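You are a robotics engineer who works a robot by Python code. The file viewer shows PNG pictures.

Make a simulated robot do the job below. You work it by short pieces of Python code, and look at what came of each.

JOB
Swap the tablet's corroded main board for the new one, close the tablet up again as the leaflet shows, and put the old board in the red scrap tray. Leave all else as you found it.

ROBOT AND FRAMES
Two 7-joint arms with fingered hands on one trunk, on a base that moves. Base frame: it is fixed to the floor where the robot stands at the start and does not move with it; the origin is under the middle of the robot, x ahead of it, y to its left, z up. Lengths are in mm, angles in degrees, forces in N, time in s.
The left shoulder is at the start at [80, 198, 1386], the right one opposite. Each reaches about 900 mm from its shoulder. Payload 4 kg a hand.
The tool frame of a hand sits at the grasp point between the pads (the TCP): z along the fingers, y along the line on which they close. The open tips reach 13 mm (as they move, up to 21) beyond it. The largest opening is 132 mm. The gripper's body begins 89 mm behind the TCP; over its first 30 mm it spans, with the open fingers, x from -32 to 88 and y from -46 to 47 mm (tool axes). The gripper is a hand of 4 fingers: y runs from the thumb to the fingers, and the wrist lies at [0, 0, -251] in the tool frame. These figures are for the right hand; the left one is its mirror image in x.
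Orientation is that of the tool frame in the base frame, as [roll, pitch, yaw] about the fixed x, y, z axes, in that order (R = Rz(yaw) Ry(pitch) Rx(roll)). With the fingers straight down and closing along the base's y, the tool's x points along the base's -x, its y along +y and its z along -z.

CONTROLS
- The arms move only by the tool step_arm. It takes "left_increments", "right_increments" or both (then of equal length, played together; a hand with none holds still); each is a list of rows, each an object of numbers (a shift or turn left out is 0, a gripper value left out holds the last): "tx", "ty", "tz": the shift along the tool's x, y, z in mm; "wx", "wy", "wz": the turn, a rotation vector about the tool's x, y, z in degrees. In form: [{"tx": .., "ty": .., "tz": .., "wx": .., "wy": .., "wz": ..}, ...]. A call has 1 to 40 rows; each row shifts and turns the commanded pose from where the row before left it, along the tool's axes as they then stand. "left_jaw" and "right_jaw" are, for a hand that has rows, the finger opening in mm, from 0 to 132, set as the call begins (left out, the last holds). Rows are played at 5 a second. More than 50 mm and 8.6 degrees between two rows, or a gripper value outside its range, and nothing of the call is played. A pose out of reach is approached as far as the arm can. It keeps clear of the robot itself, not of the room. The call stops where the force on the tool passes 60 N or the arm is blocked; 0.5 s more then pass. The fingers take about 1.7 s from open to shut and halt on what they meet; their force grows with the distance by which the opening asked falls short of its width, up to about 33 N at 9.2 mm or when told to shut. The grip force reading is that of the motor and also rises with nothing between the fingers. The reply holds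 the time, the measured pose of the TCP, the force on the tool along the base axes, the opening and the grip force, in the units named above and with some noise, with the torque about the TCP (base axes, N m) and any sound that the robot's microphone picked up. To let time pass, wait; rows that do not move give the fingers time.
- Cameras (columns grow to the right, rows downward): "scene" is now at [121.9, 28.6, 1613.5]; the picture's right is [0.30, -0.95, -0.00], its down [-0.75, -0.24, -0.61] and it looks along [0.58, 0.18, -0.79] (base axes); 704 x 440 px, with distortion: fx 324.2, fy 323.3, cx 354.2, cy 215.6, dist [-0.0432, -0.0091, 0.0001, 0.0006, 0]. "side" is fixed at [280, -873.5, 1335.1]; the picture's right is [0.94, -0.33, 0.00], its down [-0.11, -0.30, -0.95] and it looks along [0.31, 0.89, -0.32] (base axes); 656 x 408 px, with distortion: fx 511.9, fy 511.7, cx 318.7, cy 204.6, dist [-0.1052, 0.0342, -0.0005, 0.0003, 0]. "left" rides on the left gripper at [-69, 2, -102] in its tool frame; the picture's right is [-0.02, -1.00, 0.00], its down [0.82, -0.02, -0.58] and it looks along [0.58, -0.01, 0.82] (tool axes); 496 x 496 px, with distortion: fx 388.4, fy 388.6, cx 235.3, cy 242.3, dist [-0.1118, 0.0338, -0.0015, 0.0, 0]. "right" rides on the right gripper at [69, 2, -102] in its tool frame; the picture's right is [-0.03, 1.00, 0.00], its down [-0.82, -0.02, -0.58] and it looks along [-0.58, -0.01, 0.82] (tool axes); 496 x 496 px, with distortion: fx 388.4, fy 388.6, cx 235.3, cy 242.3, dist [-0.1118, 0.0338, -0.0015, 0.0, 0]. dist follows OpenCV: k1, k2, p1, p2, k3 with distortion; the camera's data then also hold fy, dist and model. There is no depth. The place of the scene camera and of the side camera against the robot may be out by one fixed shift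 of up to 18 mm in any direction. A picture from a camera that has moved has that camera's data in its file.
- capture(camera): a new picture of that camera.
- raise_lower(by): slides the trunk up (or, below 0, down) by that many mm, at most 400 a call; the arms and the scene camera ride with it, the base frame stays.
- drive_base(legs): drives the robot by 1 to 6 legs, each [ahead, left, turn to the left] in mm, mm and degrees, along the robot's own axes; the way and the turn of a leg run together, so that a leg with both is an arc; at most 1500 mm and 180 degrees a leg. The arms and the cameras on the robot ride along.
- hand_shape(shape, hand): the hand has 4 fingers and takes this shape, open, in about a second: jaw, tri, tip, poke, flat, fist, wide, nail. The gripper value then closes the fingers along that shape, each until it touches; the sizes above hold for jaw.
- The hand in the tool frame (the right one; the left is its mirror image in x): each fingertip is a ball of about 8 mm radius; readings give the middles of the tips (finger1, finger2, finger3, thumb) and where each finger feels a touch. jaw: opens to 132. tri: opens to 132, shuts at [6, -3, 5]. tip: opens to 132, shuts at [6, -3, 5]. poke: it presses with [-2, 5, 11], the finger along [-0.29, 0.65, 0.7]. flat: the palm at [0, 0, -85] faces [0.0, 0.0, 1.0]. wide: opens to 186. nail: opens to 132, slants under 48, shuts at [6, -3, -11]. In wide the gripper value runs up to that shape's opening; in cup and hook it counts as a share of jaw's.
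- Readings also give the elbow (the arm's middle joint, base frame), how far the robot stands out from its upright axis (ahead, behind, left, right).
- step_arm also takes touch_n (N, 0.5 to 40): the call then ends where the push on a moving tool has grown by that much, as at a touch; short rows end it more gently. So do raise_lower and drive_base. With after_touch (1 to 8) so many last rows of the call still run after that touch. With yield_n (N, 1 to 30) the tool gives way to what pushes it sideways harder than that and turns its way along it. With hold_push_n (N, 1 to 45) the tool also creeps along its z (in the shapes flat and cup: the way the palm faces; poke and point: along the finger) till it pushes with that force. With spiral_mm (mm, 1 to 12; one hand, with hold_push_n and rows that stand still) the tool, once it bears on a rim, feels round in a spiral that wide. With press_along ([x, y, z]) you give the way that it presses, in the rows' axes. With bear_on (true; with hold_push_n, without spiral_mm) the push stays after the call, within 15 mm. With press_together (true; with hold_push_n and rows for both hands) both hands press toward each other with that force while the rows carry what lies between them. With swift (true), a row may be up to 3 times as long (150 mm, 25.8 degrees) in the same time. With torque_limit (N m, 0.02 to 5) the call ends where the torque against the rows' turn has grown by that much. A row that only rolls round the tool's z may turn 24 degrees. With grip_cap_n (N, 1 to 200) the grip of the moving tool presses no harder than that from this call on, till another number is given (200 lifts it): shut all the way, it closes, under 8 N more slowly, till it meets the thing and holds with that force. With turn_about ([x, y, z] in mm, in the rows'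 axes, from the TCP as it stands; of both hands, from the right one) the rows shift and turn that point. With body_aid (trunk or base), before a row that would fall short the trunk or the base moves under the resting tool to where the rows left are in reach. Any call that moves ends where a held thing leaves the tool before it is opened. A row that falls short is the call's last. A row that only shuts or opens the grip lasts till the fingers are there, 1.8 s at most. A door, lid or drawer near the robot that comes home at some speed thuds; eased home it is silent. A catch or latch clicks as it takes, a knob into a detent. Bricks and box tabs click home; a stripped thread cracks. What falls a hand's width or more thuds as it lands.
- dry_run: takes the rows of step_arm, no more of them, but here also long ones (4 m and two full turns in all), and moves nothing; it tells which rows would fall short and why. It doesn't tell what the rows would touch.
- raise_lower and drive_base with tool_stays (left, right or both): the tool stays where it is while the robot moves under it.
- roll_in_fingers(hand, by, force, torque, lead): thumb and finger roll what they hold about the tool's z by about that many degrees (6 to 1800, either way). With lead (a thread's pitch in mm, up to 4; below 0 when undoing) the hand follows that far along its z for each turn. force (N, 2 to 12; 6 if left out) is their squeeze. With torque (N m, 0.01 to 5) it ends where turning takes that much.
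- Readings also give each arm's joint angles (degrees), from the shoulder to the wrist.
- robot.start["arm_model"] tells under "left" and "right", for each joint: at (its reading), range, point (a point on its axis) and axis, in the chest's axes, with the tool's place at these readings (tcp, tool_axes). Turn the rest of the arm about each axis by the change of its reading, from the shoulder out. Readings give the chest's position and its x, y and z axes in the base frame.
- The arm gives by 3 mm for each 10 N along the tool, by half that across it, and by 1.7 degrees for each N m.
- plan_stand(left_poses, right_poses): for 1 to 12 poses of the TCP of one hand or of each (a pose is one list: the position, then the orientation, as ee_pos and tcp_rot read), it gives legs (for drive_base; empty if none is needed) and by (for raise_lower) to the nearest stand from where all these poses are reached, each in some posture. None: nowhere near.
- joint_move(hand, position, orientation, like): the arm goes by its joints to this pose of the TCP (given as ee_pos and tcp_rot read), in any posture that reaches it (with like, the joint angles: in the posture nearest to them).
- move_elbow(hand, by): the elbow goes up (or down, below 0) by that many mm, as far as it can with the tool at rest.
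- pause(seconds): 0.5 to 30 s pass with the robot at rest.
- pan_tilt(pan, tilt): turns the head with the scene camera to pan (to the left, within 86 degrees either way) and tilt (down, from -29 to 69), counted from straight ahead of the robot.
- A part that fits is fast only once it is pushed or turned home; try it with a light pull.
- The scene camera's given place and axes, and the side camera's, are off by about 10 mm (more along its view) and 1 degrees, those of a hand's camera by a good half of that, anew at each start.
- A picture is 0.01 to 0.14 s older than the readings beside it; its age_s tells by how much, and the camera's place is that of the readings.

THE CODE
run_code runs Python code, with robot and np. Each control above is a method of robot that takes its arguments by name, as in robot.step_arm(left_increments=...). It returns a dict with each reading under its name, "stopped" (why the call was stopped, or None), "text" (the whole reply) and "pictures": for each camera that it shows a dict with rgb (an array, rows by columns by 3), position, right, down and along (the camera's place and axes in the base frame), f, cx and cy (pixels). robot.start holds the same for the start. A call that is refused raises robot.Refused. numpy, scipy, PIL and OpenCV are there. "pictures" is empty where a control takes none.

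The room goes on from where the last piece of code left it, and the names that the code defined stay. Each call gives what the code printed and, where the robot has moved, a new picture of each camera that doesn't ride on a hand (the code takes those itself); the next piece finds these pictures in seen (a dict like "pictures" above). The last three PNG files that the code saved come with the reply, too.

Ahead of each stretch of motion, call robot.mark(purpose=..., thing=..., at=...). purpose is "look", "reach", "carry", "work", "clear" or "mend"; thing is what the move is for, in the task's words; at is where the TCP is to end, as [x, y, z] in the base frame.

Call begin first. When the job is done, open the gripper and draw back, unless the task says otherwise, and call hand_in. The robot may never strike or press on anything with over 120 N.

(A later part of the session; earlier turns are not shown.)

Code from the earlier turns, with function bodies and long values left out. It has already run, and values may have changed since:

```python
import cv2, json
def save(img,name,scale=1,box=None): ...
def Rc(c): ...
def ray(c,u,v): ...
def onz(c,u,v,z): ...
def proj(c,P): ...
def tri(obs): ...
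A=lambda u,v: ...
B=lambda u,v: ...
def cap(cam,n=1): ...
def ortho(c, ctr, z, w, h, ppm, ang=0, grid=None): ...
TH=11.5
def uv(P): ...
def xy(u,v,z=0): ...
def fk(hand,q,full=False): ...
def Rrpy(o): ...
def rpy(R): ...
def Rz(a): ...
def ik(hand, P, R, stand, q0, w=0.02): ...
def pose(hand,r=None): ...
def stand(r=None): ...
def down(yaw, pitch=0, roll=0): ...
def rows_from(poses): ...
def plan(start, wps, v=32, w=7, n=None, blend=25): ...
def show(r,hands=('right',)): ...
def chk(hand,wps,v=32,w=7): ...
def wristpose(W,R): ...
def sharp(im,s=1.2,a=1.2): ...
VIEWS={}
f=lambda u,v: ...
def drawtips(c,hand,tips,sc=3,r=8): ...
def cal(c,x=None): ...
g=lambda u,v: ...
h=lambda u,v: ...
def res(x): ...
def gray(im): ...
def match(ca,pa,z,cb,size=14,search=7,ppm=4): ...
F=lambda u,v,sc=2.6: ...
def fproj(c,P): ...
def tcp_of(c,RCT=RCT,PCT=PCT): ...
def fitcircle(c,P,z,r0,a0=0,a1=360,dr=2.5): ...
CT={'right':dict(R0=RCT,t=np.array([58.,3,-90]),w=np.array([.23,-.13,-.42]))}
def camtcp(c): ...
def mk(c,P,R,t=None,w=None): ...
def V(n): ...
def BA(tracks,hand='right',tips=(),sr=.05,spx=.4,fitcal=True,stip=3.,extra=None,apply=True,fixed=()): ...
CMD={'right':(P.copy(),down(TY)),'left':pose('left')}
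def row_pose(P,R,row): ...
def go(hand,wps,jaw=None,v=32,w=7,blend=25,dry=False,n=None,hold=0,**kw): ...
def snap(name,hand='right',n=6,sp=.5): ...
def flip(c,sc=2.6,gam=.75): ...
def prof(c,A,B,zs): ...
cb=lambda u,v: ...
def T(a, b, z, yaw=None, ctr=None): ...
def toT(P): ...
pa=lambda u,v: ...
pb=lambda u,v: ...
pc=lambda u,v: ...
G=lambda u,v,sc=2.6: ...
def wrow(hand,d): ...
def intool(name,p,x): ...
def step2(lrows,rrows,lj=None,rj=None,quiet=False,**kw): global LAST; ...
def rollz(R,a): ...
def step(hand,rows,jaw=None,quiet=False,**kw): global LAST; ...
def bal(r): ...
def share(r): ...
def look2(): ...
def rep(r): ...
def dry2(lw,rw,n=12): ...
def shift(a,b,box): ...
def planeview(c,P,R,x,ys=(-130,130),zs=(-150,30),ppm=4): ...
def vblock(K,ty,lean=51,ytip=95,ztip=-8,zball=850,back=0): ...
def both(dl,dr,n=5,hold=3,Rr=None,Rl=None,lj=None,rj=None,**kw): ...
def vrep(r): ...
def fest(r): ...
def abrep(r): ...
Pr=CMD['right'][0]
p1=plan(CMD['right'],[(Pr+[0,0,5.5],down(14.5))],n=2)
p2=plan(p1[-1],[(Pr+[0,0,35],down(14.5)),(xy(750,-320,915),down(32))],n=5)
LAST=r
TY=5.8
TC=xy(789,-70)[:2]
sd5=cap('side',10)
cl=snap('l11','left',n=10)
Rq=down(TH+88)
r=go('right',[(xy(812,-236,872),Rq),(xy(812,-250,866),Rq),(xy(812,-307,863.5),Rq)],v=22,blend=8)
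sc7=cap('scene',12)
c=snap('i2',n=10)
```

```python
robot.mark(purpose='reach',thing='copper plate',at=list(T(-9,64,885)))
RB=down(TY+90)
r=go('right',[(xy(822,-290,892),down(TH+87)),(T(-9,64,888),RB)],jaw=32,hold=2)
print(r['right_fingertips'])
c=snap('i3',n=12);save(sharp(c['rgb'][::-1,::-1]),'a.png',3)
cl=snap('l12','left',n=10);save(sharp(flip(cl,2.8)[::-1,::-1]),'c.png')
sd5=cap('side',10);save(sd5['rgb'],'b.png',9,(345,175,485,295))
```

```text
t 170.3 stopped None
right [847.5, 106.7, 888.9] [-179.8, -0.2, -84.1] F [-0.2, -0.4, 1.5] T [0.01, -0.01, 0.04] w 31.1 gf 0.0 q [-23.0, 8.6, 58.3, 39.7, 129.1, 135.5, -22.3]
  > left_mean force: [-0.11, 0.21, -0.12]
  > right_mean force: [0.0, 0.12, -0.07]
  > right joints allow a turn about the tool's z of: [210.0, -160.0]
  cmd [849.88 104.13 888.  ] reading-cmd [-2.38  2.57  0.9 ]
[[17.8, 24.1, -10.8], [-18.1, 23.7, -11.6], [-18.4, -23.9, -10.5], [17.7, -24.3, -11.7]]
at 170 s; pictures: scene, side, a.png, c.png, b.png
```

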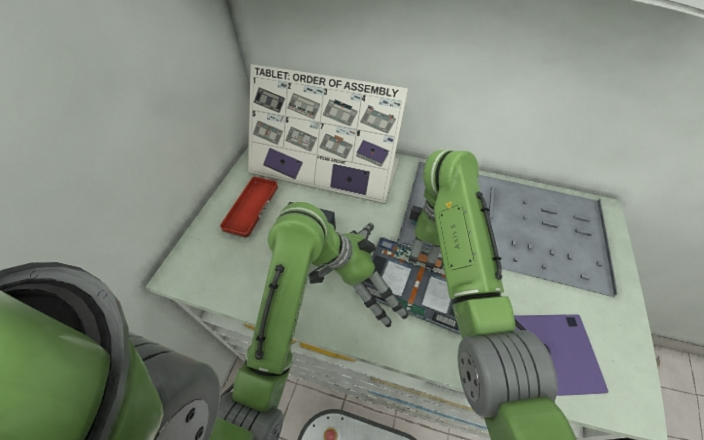

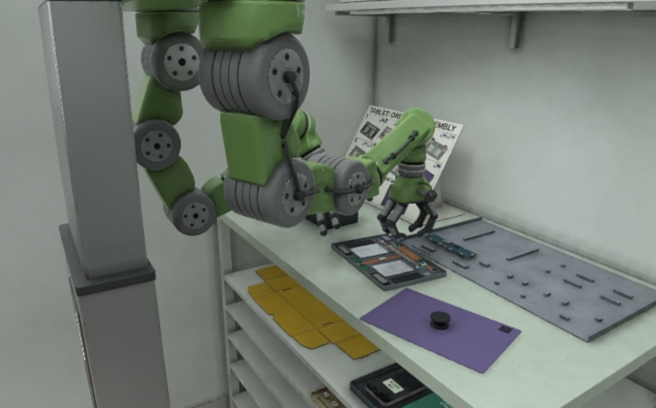

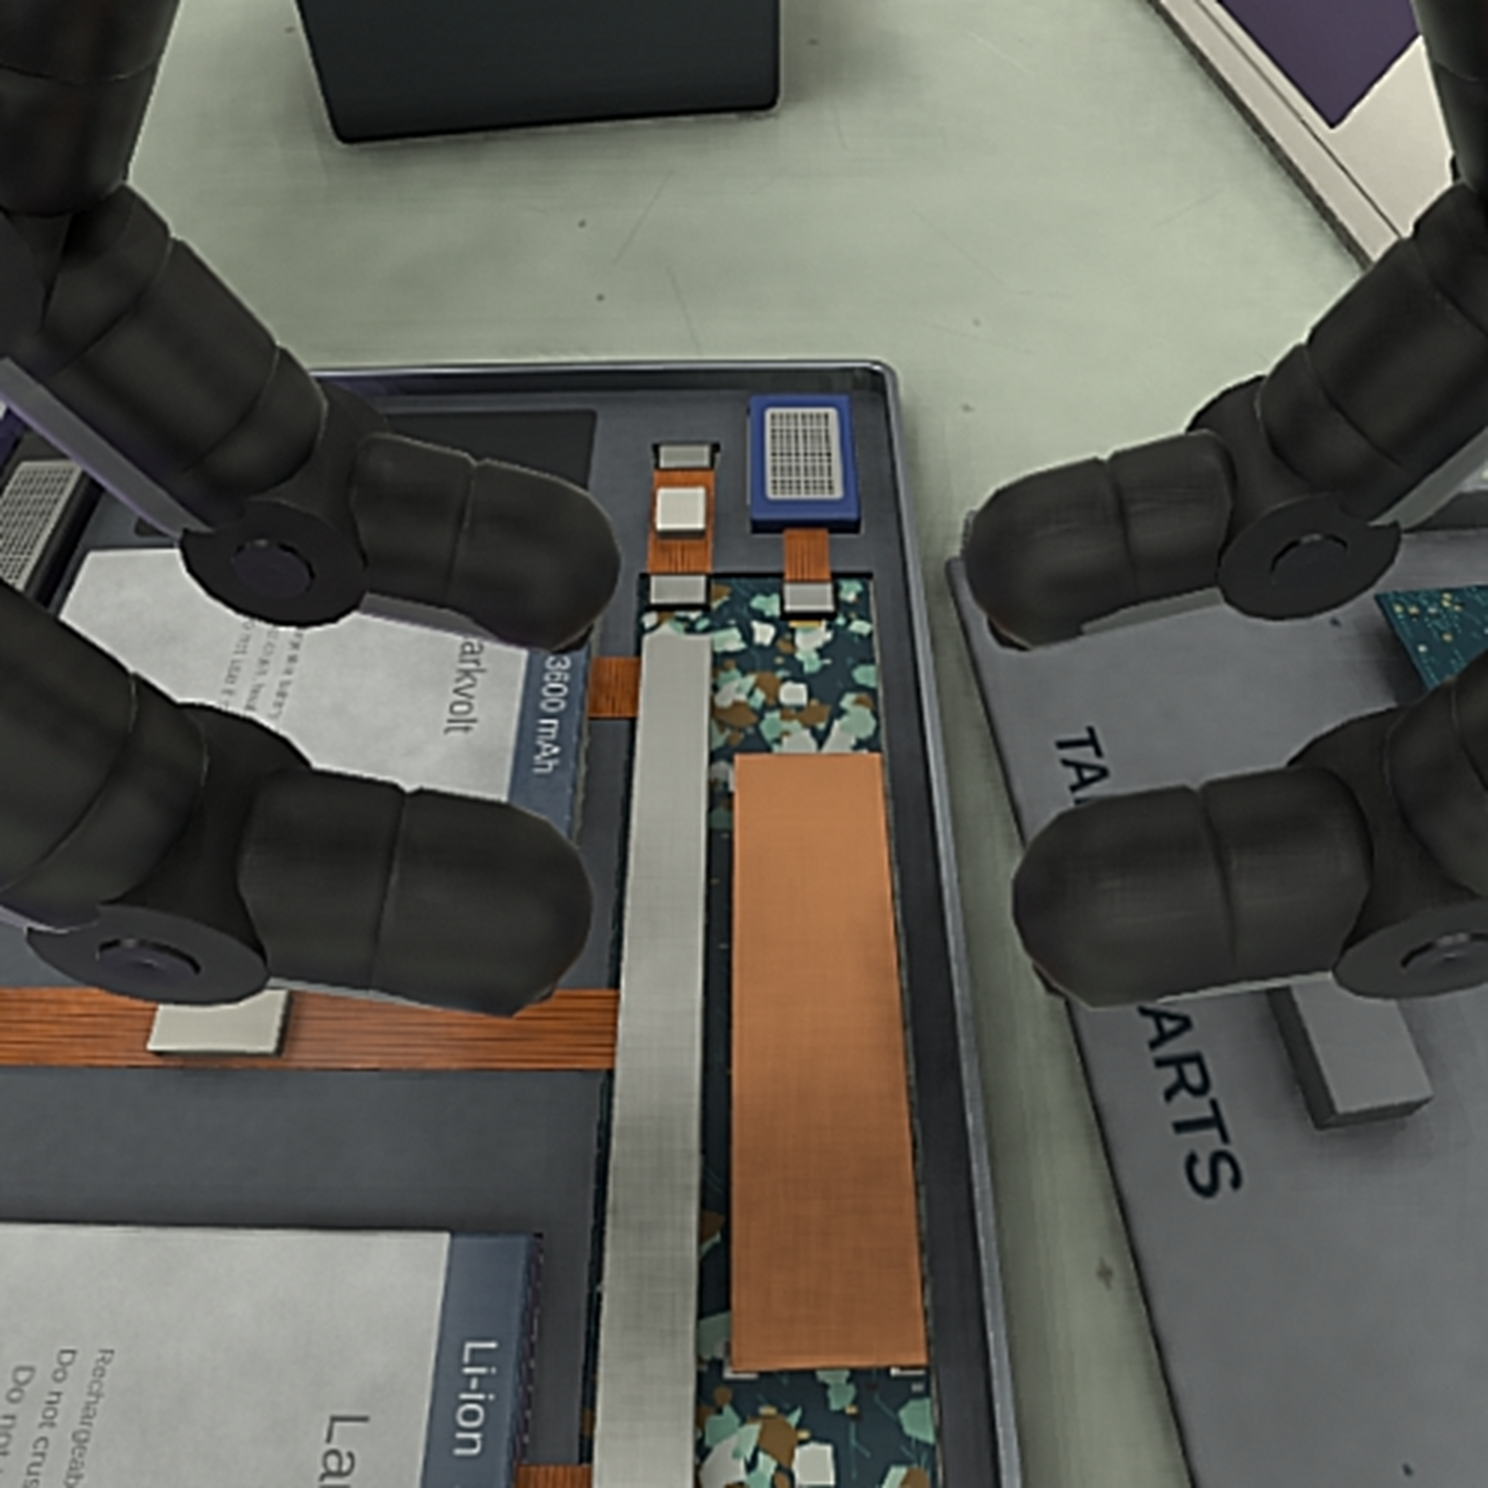

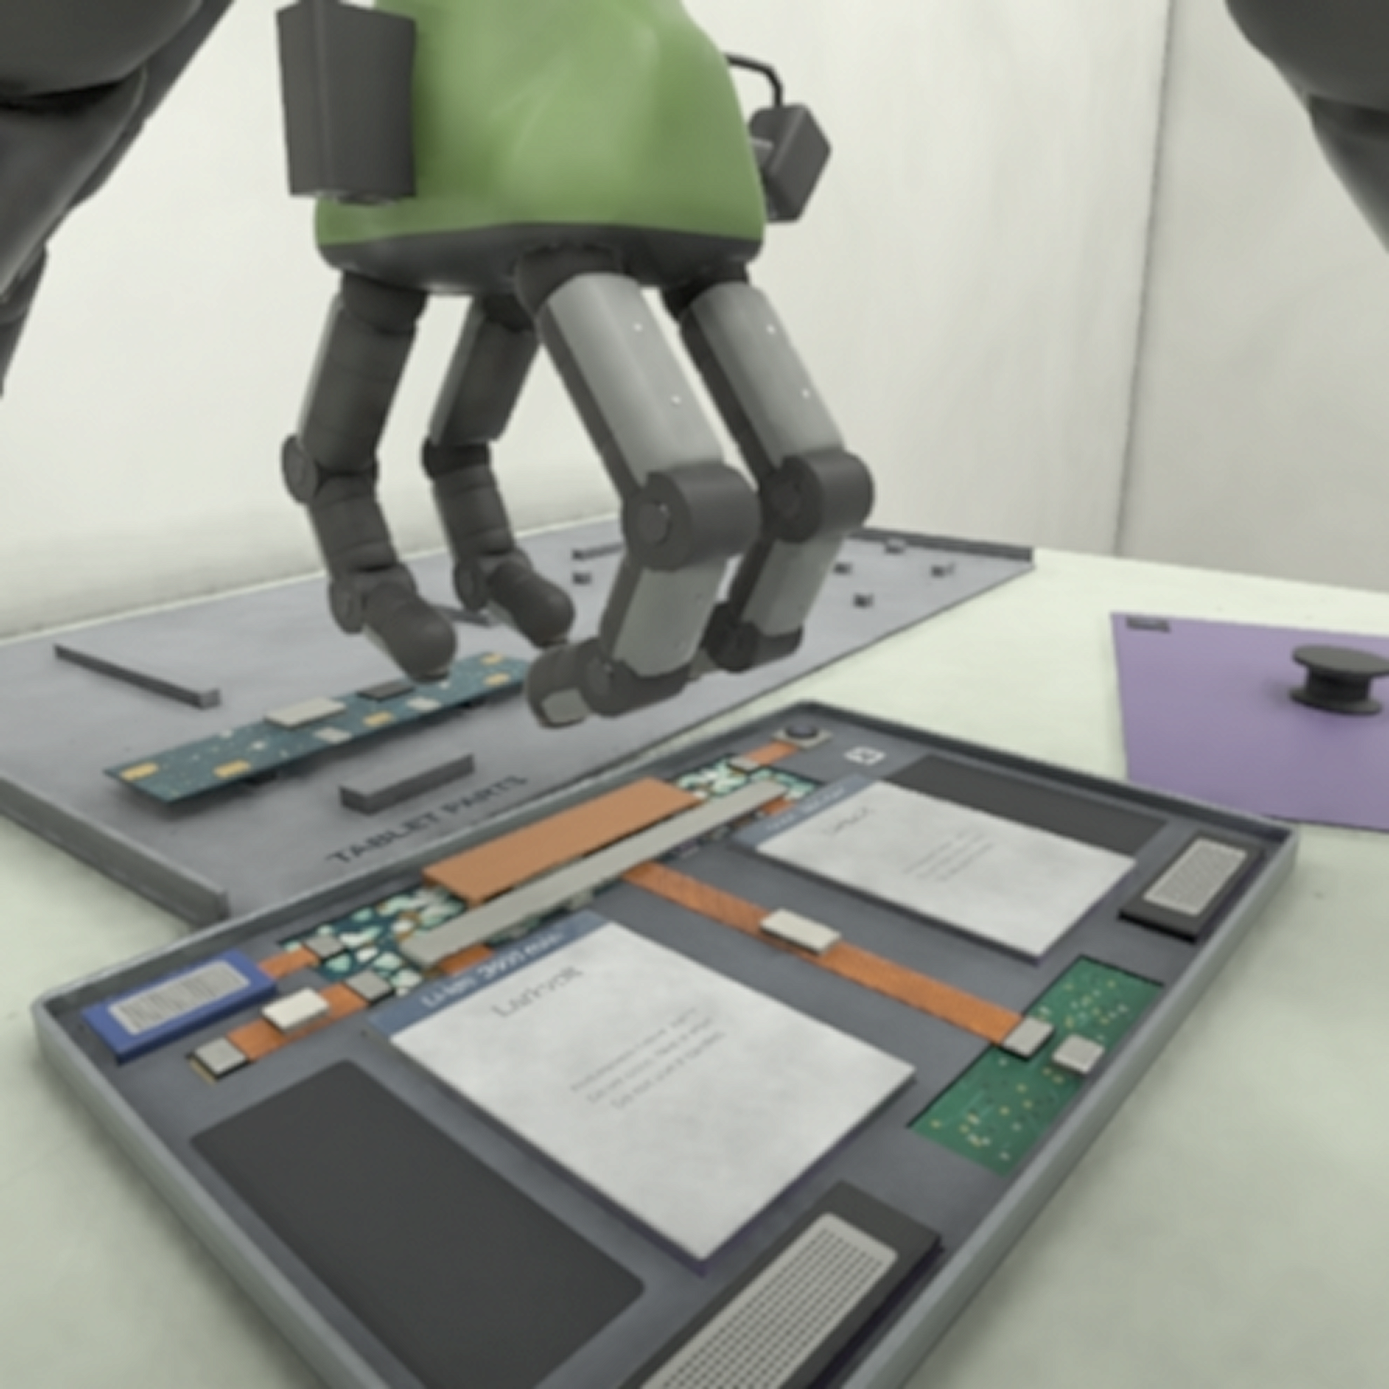

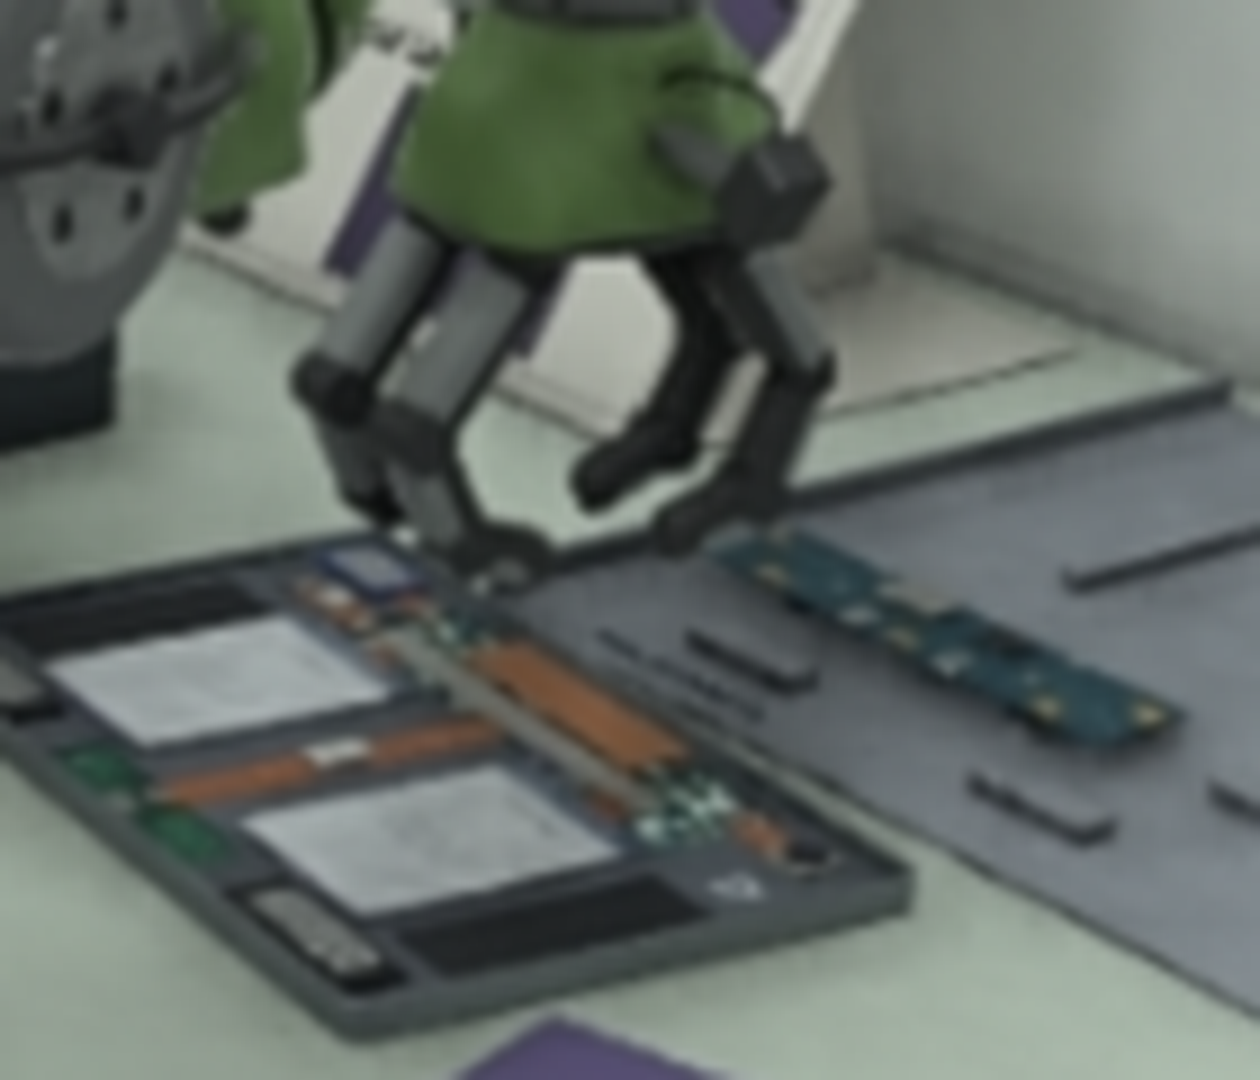

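```python
print(CT)
c=V('i3');im=sharp(c['rgb'][::-1,::-1]);g=np.clip((im/255.)**.55*255,0,255).astype(np.uint8)
save(np.hstack([g[255:350,110:215],g[255:350,325:430]]),'a.png',7)
im=sharp(VIEWS['l12']['rgb'][::-1,::-1]);g=np.clip((im/255.)**.7*255,0,255).astype(np.uint8)
save(g[190:275,105:290],'b.png',8)
save(sharp(ortho(c,T(-25,55,0),847,200,80,7.5,ang=TY,grid=10)),'c.png')
```

```text
{'right': {'R0': array([[-0.03, -0.82, -0.58],
       [ 1.  , -0.02, -0.01],
       [-0.  , -0.58,  0.82]]), 't': array([ 59.72,   3.11, -90.2 ]), 'w': array([ 0.22, -0.01, -0.5 ])}, 'left': {'R0': array([[-0.03,  0.82,  0.58],
       [-1.  , -0.02, -0.02],
       [-0.  , -0.58,  0.82]]), 't': array([ -69. ,    2. , -102.5]), 'w': array([0., 0., 0.])}}
at 170 s; pictures: a.png, b.png, c.png
```

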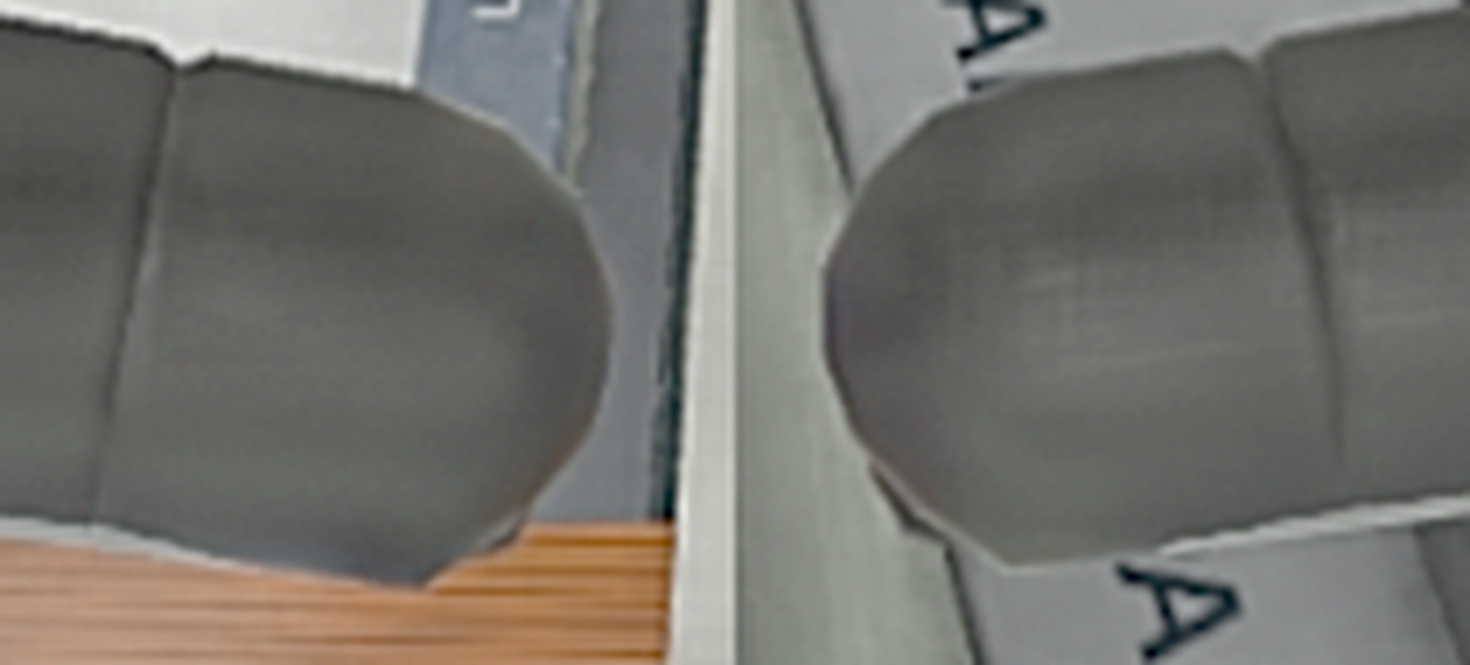

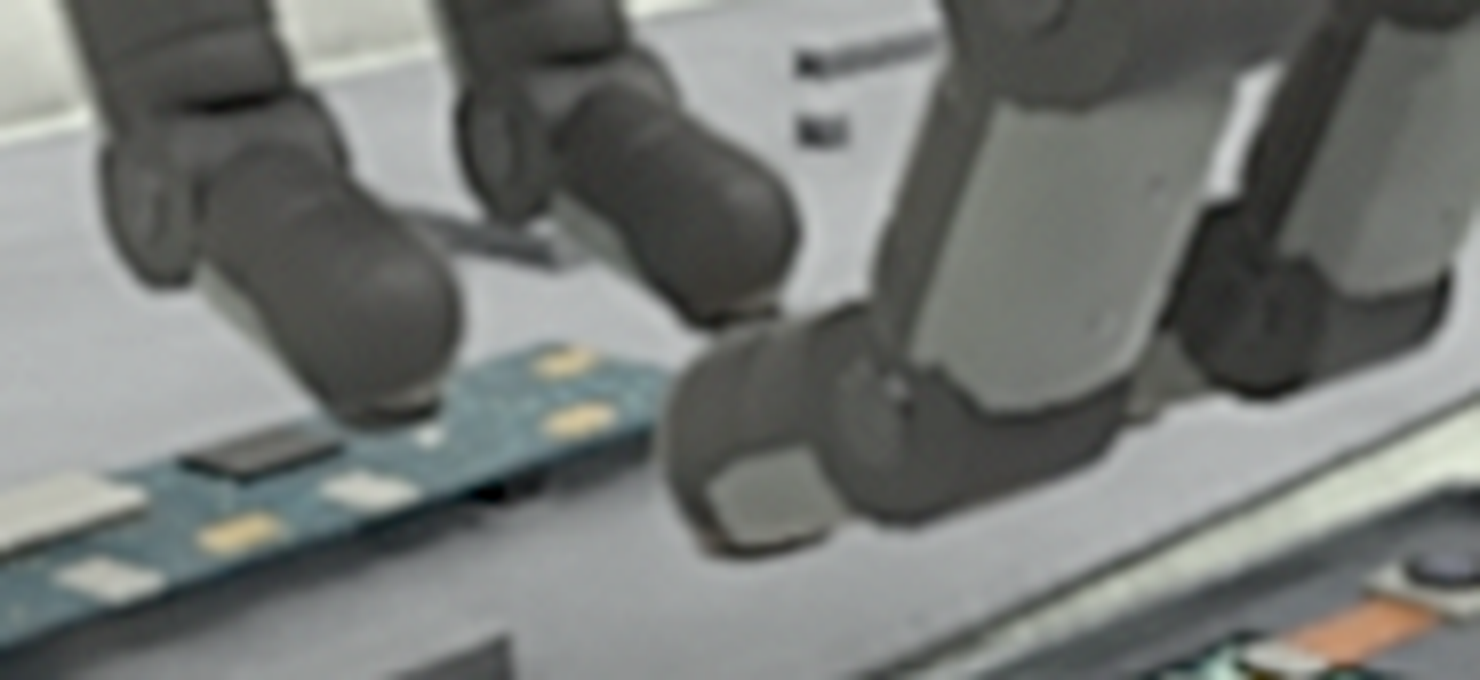

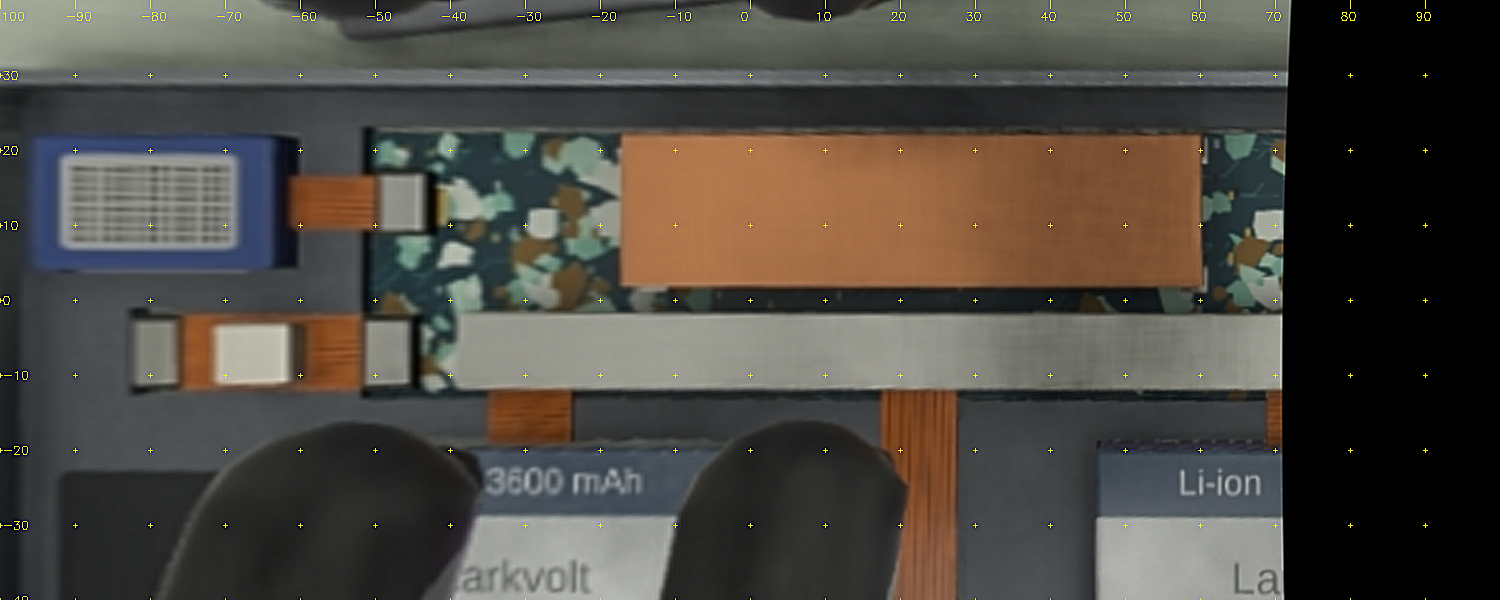

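```python
import types
def K(c): return np.array([[c['f'],0,c['cx']],[0,c['fy'],c['cy']],[0,0,1.]])
for n in('i1','i2','i3'):
    v=VIEWS[n];print(n,v['P0'],v['tcp'][0],camtcp(v)[0]);v['P0']=(v['P0']+v['tcp'][0]+camtcp(v)[0])/3;v['P']=v['P0'].copy();v['sp']=1.0
c1=V('i1')
def tpx(c,a,b,z): return fproj(c,T(a,b,z))[0]
seeds=[('qr',97.5,45,846,12),('cor1',50,68,845,12),('cor2',42,62,845,10),('cor3',64,50,845,10),('cor4',-53,68,845,12),('cor5',-62,62,845,12),('larkR',47,18,848,18),('txtR',47,-13,848,20),('liR',36,31,848,10),('mahR',58,31,848,10),('larkL',-52,18,848,14),('mahL',-48,31,848,10),
 ('spkR',57,-58,848,10),('spkR2',97,-58,848,10),('lens',93,68.5,850,9),('sim',-96,73,849,8),('sim2',-119,63,849,8),('tabS',-94,48,850,14),('tabL',-6,-12,850,12),('foamL',-117,30,846,10),('foamR',84,30,846,10),('sub',12,-62,845,14),('cuL',-44.7,57,849,6),('cuR',32.5,67,849,8)]
tracks=[];tn=[]
for name,a,b,z,sz in seeds:
    p=fproj(c1,T(a,b,848))[0];tr=[('i1',p)];s_=''
    for n in('i2','i3'):
        m=match(c1,p,z,V(n),size=sz,search=4,ppm=5)
        if m is not None and m[1]>.8: tr.append((n,m[0]));s_+=' %s %.2f'%(n,m[1])
    if len(tr)>1 and name not in('cuR',):tracks.append(tr);tn.append(name)
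    print(name,s_)
# specks on the table / mat text
def F3(u,v,sc): return (495-((u+.5)/sc-.5),495-((v+.5)/sc-.5))
for name,(u,v),z,sz in [('sp1',(782,147),842,10),('sp2',(805,190),842,10),('mTA',(1138,432),845,14),('mTS',(1222,605),845,14),('sp3',(1165,658),842,8),('sp4',(1055,210),842,10)]:
    p=np.array(F3(u,v,3));tr=[('i1',p)];s_=''
    for n in('i2','i3'):
        m=match(c1,p,z,V(n),size=sz,search=4,ppm=4)
        if m is not None and m[1]>.7: tr.append((n,m[0]));s_+=' %s %.2f'%(n,m[1])
    if len(tr)>1:tracks.append(tr);tn.append(name)
    print(name,s_)
X=BA(tracks,fitcal=False)
for n,x,tr in zip(tn,X,tracks):print(n,np.round(toT(x),1),[ (m,np.round(fproj(V(m),x)[0]-p,1).tolist()) for m,p in tr])
```

```text
i1 [816.92 -27.69 935.  ] [815.5 -26.9 934.6] [814.25 -25.63 934.17]
i2 [ 856.9  -138.95  863.5 ] [ 856.6 -139.6  863.8] [ 855.03 -138.71  864.54]
i3 [849.88 104.13 888.  ] [847.5 106.7 888.9] [847.59 105.79 887.73]
qr  i2 0.95
cor1  i2 0.97
cor2  i2 0.97 i3 0.87
cor3  i2 0.97
cor4  i3 0.96
cor5  i3 0.96
larkR  i2 0.96
txtR 
liR  i2 0.90 i3 0.91
mahR  i2 0.89
larkL  i3 0.84
mahL  i3 0.84
spkR  i2 0.95
spkR2  i2 0.94
lens  i2 0.84
sim  i3 0.98
sim2  i3 0.97
tabS  i3 0.98
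tabL 
foamL  i3 0.98
foamR  i2 0.99
sub 
cuL 
cuR  i2 0.91 i3 0.85
sp1  i3 0.91
sp2  i3 0.88
mTA  i3 0.89
mTS  i2 0.91 i3 0.98
sp3  i2 0.99 i3 0.97
sp4  i3 0.93
cal [ 59.72   3.11 -90.2    0.22  -0.01  -0.5 ] +- [0. 0. 0. 0. 0. 0.] rms 0.32
   i1 [ 0.25 -0.66 -0.08 -0.02 -0.   -0.03]
   i2 [-0.33  0.33 -0.34 -0.    0.    0.01]
   i3 [0.08 0.33 0.41 0.02 0.   0.03]
qr [ 97.6  45.4 846.4] [('i1', [0.1, -0.0]), ('i2', [-0.1, 0.0])]
cor1 [ 48.8  69.1 845.2] [('i1', [-0.0, 0.0]), ('i2', [0.0, -0.0])]
cor2 [ 40.3  63.1 845. ] [('i1', [-0.1, 0.2]), ('i2', [-0.0, -0.2]), ('i3', [0.0, -0.0])]
cor3 [ 63.1  50.7 845.3] [('i1', [0.0, -0.0]), ('i2', [-0.0, 0.0])]
cor4 [-56.2  69.3 844.7] [('i1', [-0.1, -0.1]), ('i3', [0.1, 0.0])]
cor5 [-65.5  63.2 844.7] [('i1', [-0.0, -0.0]), ('i3', [0.0, 0.0])]
larkR [ 48.9  18.2 849.4] [('i1', [0.0, -0.0]), ('i2', [-0.0, 0.0])]
liR [ 38.   31.  849.4] [('i1', [0.1, -0.0]), ('i2', [0.1, 0.1]), ('i3', [-0.1, -0.0])]
mahR [ 59.9  31.  849.5] [('i1', [0.0, -0.0]), ('i2', [-0.0, 0.0])]
larkL [-49.7  18.1 849.2] [('i1', [0.1, 0.1]), ('i3', [-0.1, -0.1])]
mahL [-50.2  30.6 845.8] [('i1', [1.2, 0.4]), ('i3', [-0.2, -0.2])]
spkR [ 59.1 -56.9 850. ] [('i1', [-0.0, 0.0]), ('i2', [0.0, -0.0])]
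spkR2 [ 98.6 -57.  849.9] [('i1', [0.0, -0.0]), ('i2', [-0.0, 0.0])]
lens [ 94.2  68.4 849. ] [('i1', [-0.1, 0.0]), ('i2', [0.1, -0.0])]
sim [-93.6  73.  848.9] [('i1', [-0.0, -0.0]), ('i3', [0.0, 0.0])]
sim2 [-116.2   63.   849. ] [('i1', [-0.0, -0.0]), ('i3', [0.0, 0.0])]
tabS [-92.1  48.2 848.5] [('i1', [-0.1, -0.1]), ('i3', [0.0, 0.0])]
foamL [-119.2   30.5  846. ] [('i1', [-0.1, -0.1]), ('i3', [0.0, 0.1])]
foamR [ 84.   30.3 846.5] [('i1', [0.1, -0.0]), ('i2', [-0.1, 0.0])]
sp1 [-193.9   20.3  840.5] [('i1', [-0.0, -0.1]), ('i3', [0.0, 0.1])]
sp2 [-165.2   27.1  840.7] [('i1', [-0.1, -0.3]), ('i3', [0.1, 0.2])]
mTA [-45.1 104.8 844.5] [('i1', [-0.2, -0.0]), ('i3', [0.1, 0.0])]
mTS [ 12.1 111.5 844.8] [('i1', [-0.3, -0.1]), ('i2', [-0.1, 0.1]), ('i3', [0.2, 0.0])]
sp3 [ 23.3  97.4 840.7] [('i1', [0.2, 0.0]), ('i2', [0.4, -0.0]), ('i3', [-0.3, -0.0])]
sp4 [-155.2  102.9  840.8] [('i1', [-0.1, -0.1]), ('i3', [0.1, 0.1])]
at 170 s; pictures: none, as the robot has not moved
```

```python
from scipy.ndimage import map_coordinates,gaussian_filter1d
def samp(c,P):
    p=fproj(c,P.reshape(-1,3));ok=(p[:,0]>2)&(p[:,0]<493)&(p[:,1]>2)&(p[:,1]<493)
    im=c['rgb'].astype(float)
    o=np.stack([map_coordinates(im[...,k],[p[:,1],p[:,0]],order=3,mode='nearest',prefilter=False) for k in range(3)],-1)
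    o[~ok]=np.nan;return o.reshape(P.shape[:-1]+(3,))
def edgeoff(c,A,B,nrm,search=1.2,pol=0,m=12,marg=.12):
    t=np.linspace(marg,1-marg,m);s=np.arange(-search-.6,search+.61,.05)
    P=(A+(B-A)*t[:,None])[:,None,:]+s[None,:,None]*nrm
    I=samp(c,P);g=np.diff(I,axis=1);out=[]
    for k in range(m):
        if np.isnan(g[k]).any():continue
        gg=gaussian_filter1d(g[k],2,axis=0)
        e=np.linalg.norm(gg,axis=1) if pol==0 else np.clip(-pol*gg.sum(1),0,None)
        e[:12]=0;e[-12:]=0;j=e.argmax()
        if 12<j<len(e)-13 and e[j]>.35: out.append((t[k],(s[j]+s[j+1])/2+.05*(e[j-1]-e[j+1])/2/(e[j-1]-2*e[j]+e[j+1]-1e-9),e[j]))
    return np.array(out).reshape(-1,3)
def fitrect(r,views,pol=0,fixz=False,search=(1.6,1.0,.6),skip=(),verbose=True,TF=None):
    r=np.array(r,float);TF=TF or T
    for sr in search:
        rows=[];rhs=[];info=[]
        ea=TF(1,0,0)-TF(0,0,0);eb=TF(0,1,0)-TF(0,0,0)
        a0,a1,b0,b1,z=r
        for n in views:
            c=V(n) if isinstance(n,str) else n
            for k,(A,B,nr,sg) in enumerate([(TF(a0,b0,z),TF(a0,b1,z),-ea,-1),(TF(a1,b0,z),TF(a1,b1,z),ea,1),(TF(a0,b0,z),TF(a1,b0,z),-eb,-1),(TF(a0,b1,z),TF(a1,b1,z),eb,1)]):
                if (n,k) in skip or k in skip:continue
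                o=edgeoff(c,A,B,nr,sr,pol)
                if len(o)<4:continue
                d=np.median(o[:,1]);sd=np.median(abs(o[:,1]-d))
                if sd>.25:continue
                row=np.zeros(5);row[k]=sg;row[4]=((A+B)/2-c['position'])@nr/(c['position'][2]-z)
                w=200/np.linalg.norm((A+B)/2-c['position']);rows.append(row*w);rhs.append(d*w);info.append((n if isinstance(n,str) else '*',k,w))
        if not rows:break
        M=np.vstack(rows+[np.eye(5)*np.array([.02,.02,.02,.02,100 if fixz else .03])]);y=np.r_[rhs,np.zeros(5)]
        x=np.linalg.lstsq(M,y,rcond=None)[0];r+=x
    if verbose and rows:print('   ',' '.join('%s.%d:%.2f'%(n,k,e/w) for (n,k,w),e in zip(info,(y-M@x))))
    return r
M0=dict(copper=[-43,33.5,56.7,77,849.3],bracket=[-65,56,43.3,53.3,849],batR=[20,76,-48.5,35,849.4],batL=[-84.5,-28.5,-48.5,35,849.3],
 tabL=[-8.5,-0.5,-13,3,848.8],tabS=[-97.5,-87.5,44.2,52.2,848.5],card=[-120,-89,59,77,849],cam=[87.5,101,61.5,74.5,848.5],rim=[-127,118,-78,85,850.5],
 plugCam=[63.5,69.5,63,72,847.3],plugCard=[-75.5,-69.5,63.5,71.5,847.3],plugS1=[-107.5,-101.5,43.5,52.5,847.3],plugS2=[-77.5,-71.5,43.5,52.5,847.3],plugL=[-9,2,-60.5,-55.5,847.3],qr=[93.5,102.5,40.5,49.5,846.3])
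MOD={}
for k,r0 in M0.items():
    vs=['i1','i2','i3']
    MOD[k]=fitrect(r0,vs,pol=1 if k not in('card','rim') else 0);r=MOD[k];print(k,np.round(r,2),'size %.1f x %.1f'%(r[1]-r[0],r[3]-r[2]),'ctr %.1f %.1f'%((r[0]+r[1])/2,(r[2]+r[3])/2))
def drawmod(c,sc=3,mod=None,TF=None):
    TF=TF or T;im=flip(c,sc,.8).copy()
    for k,r in (mod or MOD).items():
        a0,a1,b0,b1,z=r;pts=np.vstack([np.linspace(TF(*p,z),TF(*q,z),8) for p,q in [((a0,b0),(a1,b0)),((a1,b0),(a1,b1)),((a1,b1),(a0,b1)),((a0,b1),(a0,b0))]])
        if ((pts-c['position'])@c['along']).min()<20:continue
        p=fproj(c,pts)
        if c['hand']=='right':p=495-p
        if abs(p).max()>900:continue
        cv2.polylines(im,[np.round(((p+.5)*sc-.5)*16).astype(np.int32)],True,(255,0,255),1,cv2.LINE_AA,4)
    return im
save(drawmod(V('i1')),'a.png',1.3,(150,200,1250,1150));save(drawmod(V('i3')),'b.png',1.2,(100,330,1100,1488))
```

```text
i1.1:-0.04 i1.2:0.08 i1.3:0.02 i2.1:0.01 i3.0:0.00 i3.1:0.01 i3.2:-0.02 i3.3:-0.00
copper [-43.11  33.32  55.55  75.51 849.2 ] size 76.4 x 20.0 ctr -4.9 65.5
    i1.1:0.02 i1.2:0.09 i1.3:-0.07 i2.1:-0.03 i2.2:0.10 i2.3:0.05 i3.0:-0.00 i3.2:-0.05 i3.3:0.01
bracket [-64.81  55.72  41.99  51.98 849.16] size 120.5 x 10.0 ctr -4.5 47.0
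    i1.0:-0.16 i1.1:-0.05 i1.2:-0.09 i1.3:0.05 i2.0:0.09 i2.1:0.08 i2.2:0.14 i2.3:0.06 i3.0:0.04 i3.3:-0.03
batR [ 19.59  75.53 -49.5   33.71 849.28] size 55.9 x 83.2 ctr 47.6 -7.9
    i1.0:-0.00 i1.1:0.00 i1.2:-0.31 i1.3:-0.45 i3.2:0.14 i3.3:0.15
batL [-85.72 -29.17 -50.04  35.19 848.61] size 56.6 x 85.2 ctr -57.4 -7.4
    i1.0:-0.11 i1.1:0.26 i1.2:-0.29 i1.3:0.31 i3.0:0.04 i3.1:-0.10 i3.2:0.11 i3.3:-0.11
tabL [ -9.09  -0.94 -14.44   1.43 848.98] size 8.1 x 15.9 ctr -5.0 -6.5
    i1.0:0.32 i1.1:0.25 i1.2:0.13 i1.3:0.07 i3.0:-0.11 i3.1:-0.09 i3.2:-0.04 i3.3:-0.02
tabS [-97.02 -87.2   42.63  50.53 848.8 ] size 9.8 x 7.9 ctr -92.1 46.6
    i1.0:0.36 i1.1:0.35 i1.2:0.10 i1.3:0.30 i3.0:-0.13 i3.1:-0.12 i3.2:-0.03 i3.3:-0.11
card [-120.91  -88.76   60.36   75.08  849.19] size 32.1 x 14.7 ctr -104.8 67.7
    i1.0:0.12 i1.1:0.11 i1.3:0.03 i2.0:-0.15 i2.1:-0.14 i2.3:-0.04
cam [ 86.57 100.06  61.5   73.36 847.97] size 13.5 x 11.9 ctr 93.3 67.4
    i1.0:-0.25 i1.1:-0.02 i1.2:-0.20 i1.3:-0.01 i2.1:0.03 i2.2:0.32 i2.3:-0.09 i3.0:0.10 i3.3:0.02
rim [-125.49  118.42  -77.08   83.64  851.29] size 243.9 x 160.7 ctr -3.5 3.3
    i1.0:-0.00 i1.1:-0.00 i1.2:0.08 i1.3:0.13 i2.1:0.00 i2.2:-0.10 i2.3:-0.18
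plugCam [ 62.86  67.96  62.16  72.73 847.32] size 5.1 x 10.6 ctr 65.4 67.4
    i1.0:0.03 i1.1:-0.08 i1.2:0.06 i1.3:-0.15 i3.0:-0.01 i3.1:0.03 i3.2:-0.02 i3.3:0.05
plugCard [-77.12 -71.54  63.09  70.41 846.48] size 5.6 x 7.3 ctr -74.3 66.7
    i1.0:0.06 i1.2:0.08 i3.0:-0.02 i3.2:-0.03 i3.3:0.00
plugS1 [-110.49 -101.5    42.33   52.82  846.26] size 9.0 x 10.5 ctr -106.0 47.6
    i1.0:-0.08 i1.1:-0.11 i1.2:0.06 i3.0:0.03 i3.1:0.04 i3.2:-0.02 i3.3:-0.00
plugS2 [-78.99 -73.28  42.34  52.33 846.65] size 5.7 x 10.0 ctr -76.1 47.3
    i1.0:0.00 i1.1:-0.00 i1.2:0.00 i1.3:0.00
plugL [ -9.16   1.81 -61.42 -56.61 847.83] size 11.0 x 4.8 ctr -3.7 -59.0
    i1.0:-0.07 i1.1:-0.08 i1.2:-0.08 i1.3:-0.01 i2.0:0.09 i2.1:0.10 i2.2:0.10 i2.3:0.01
qr [ 92.07 101.59  39.6   48.91 846.35] size 9.5 x 9.3 ctr 96.8 44.3
at 170 s; pictures: a.png, b.png
```

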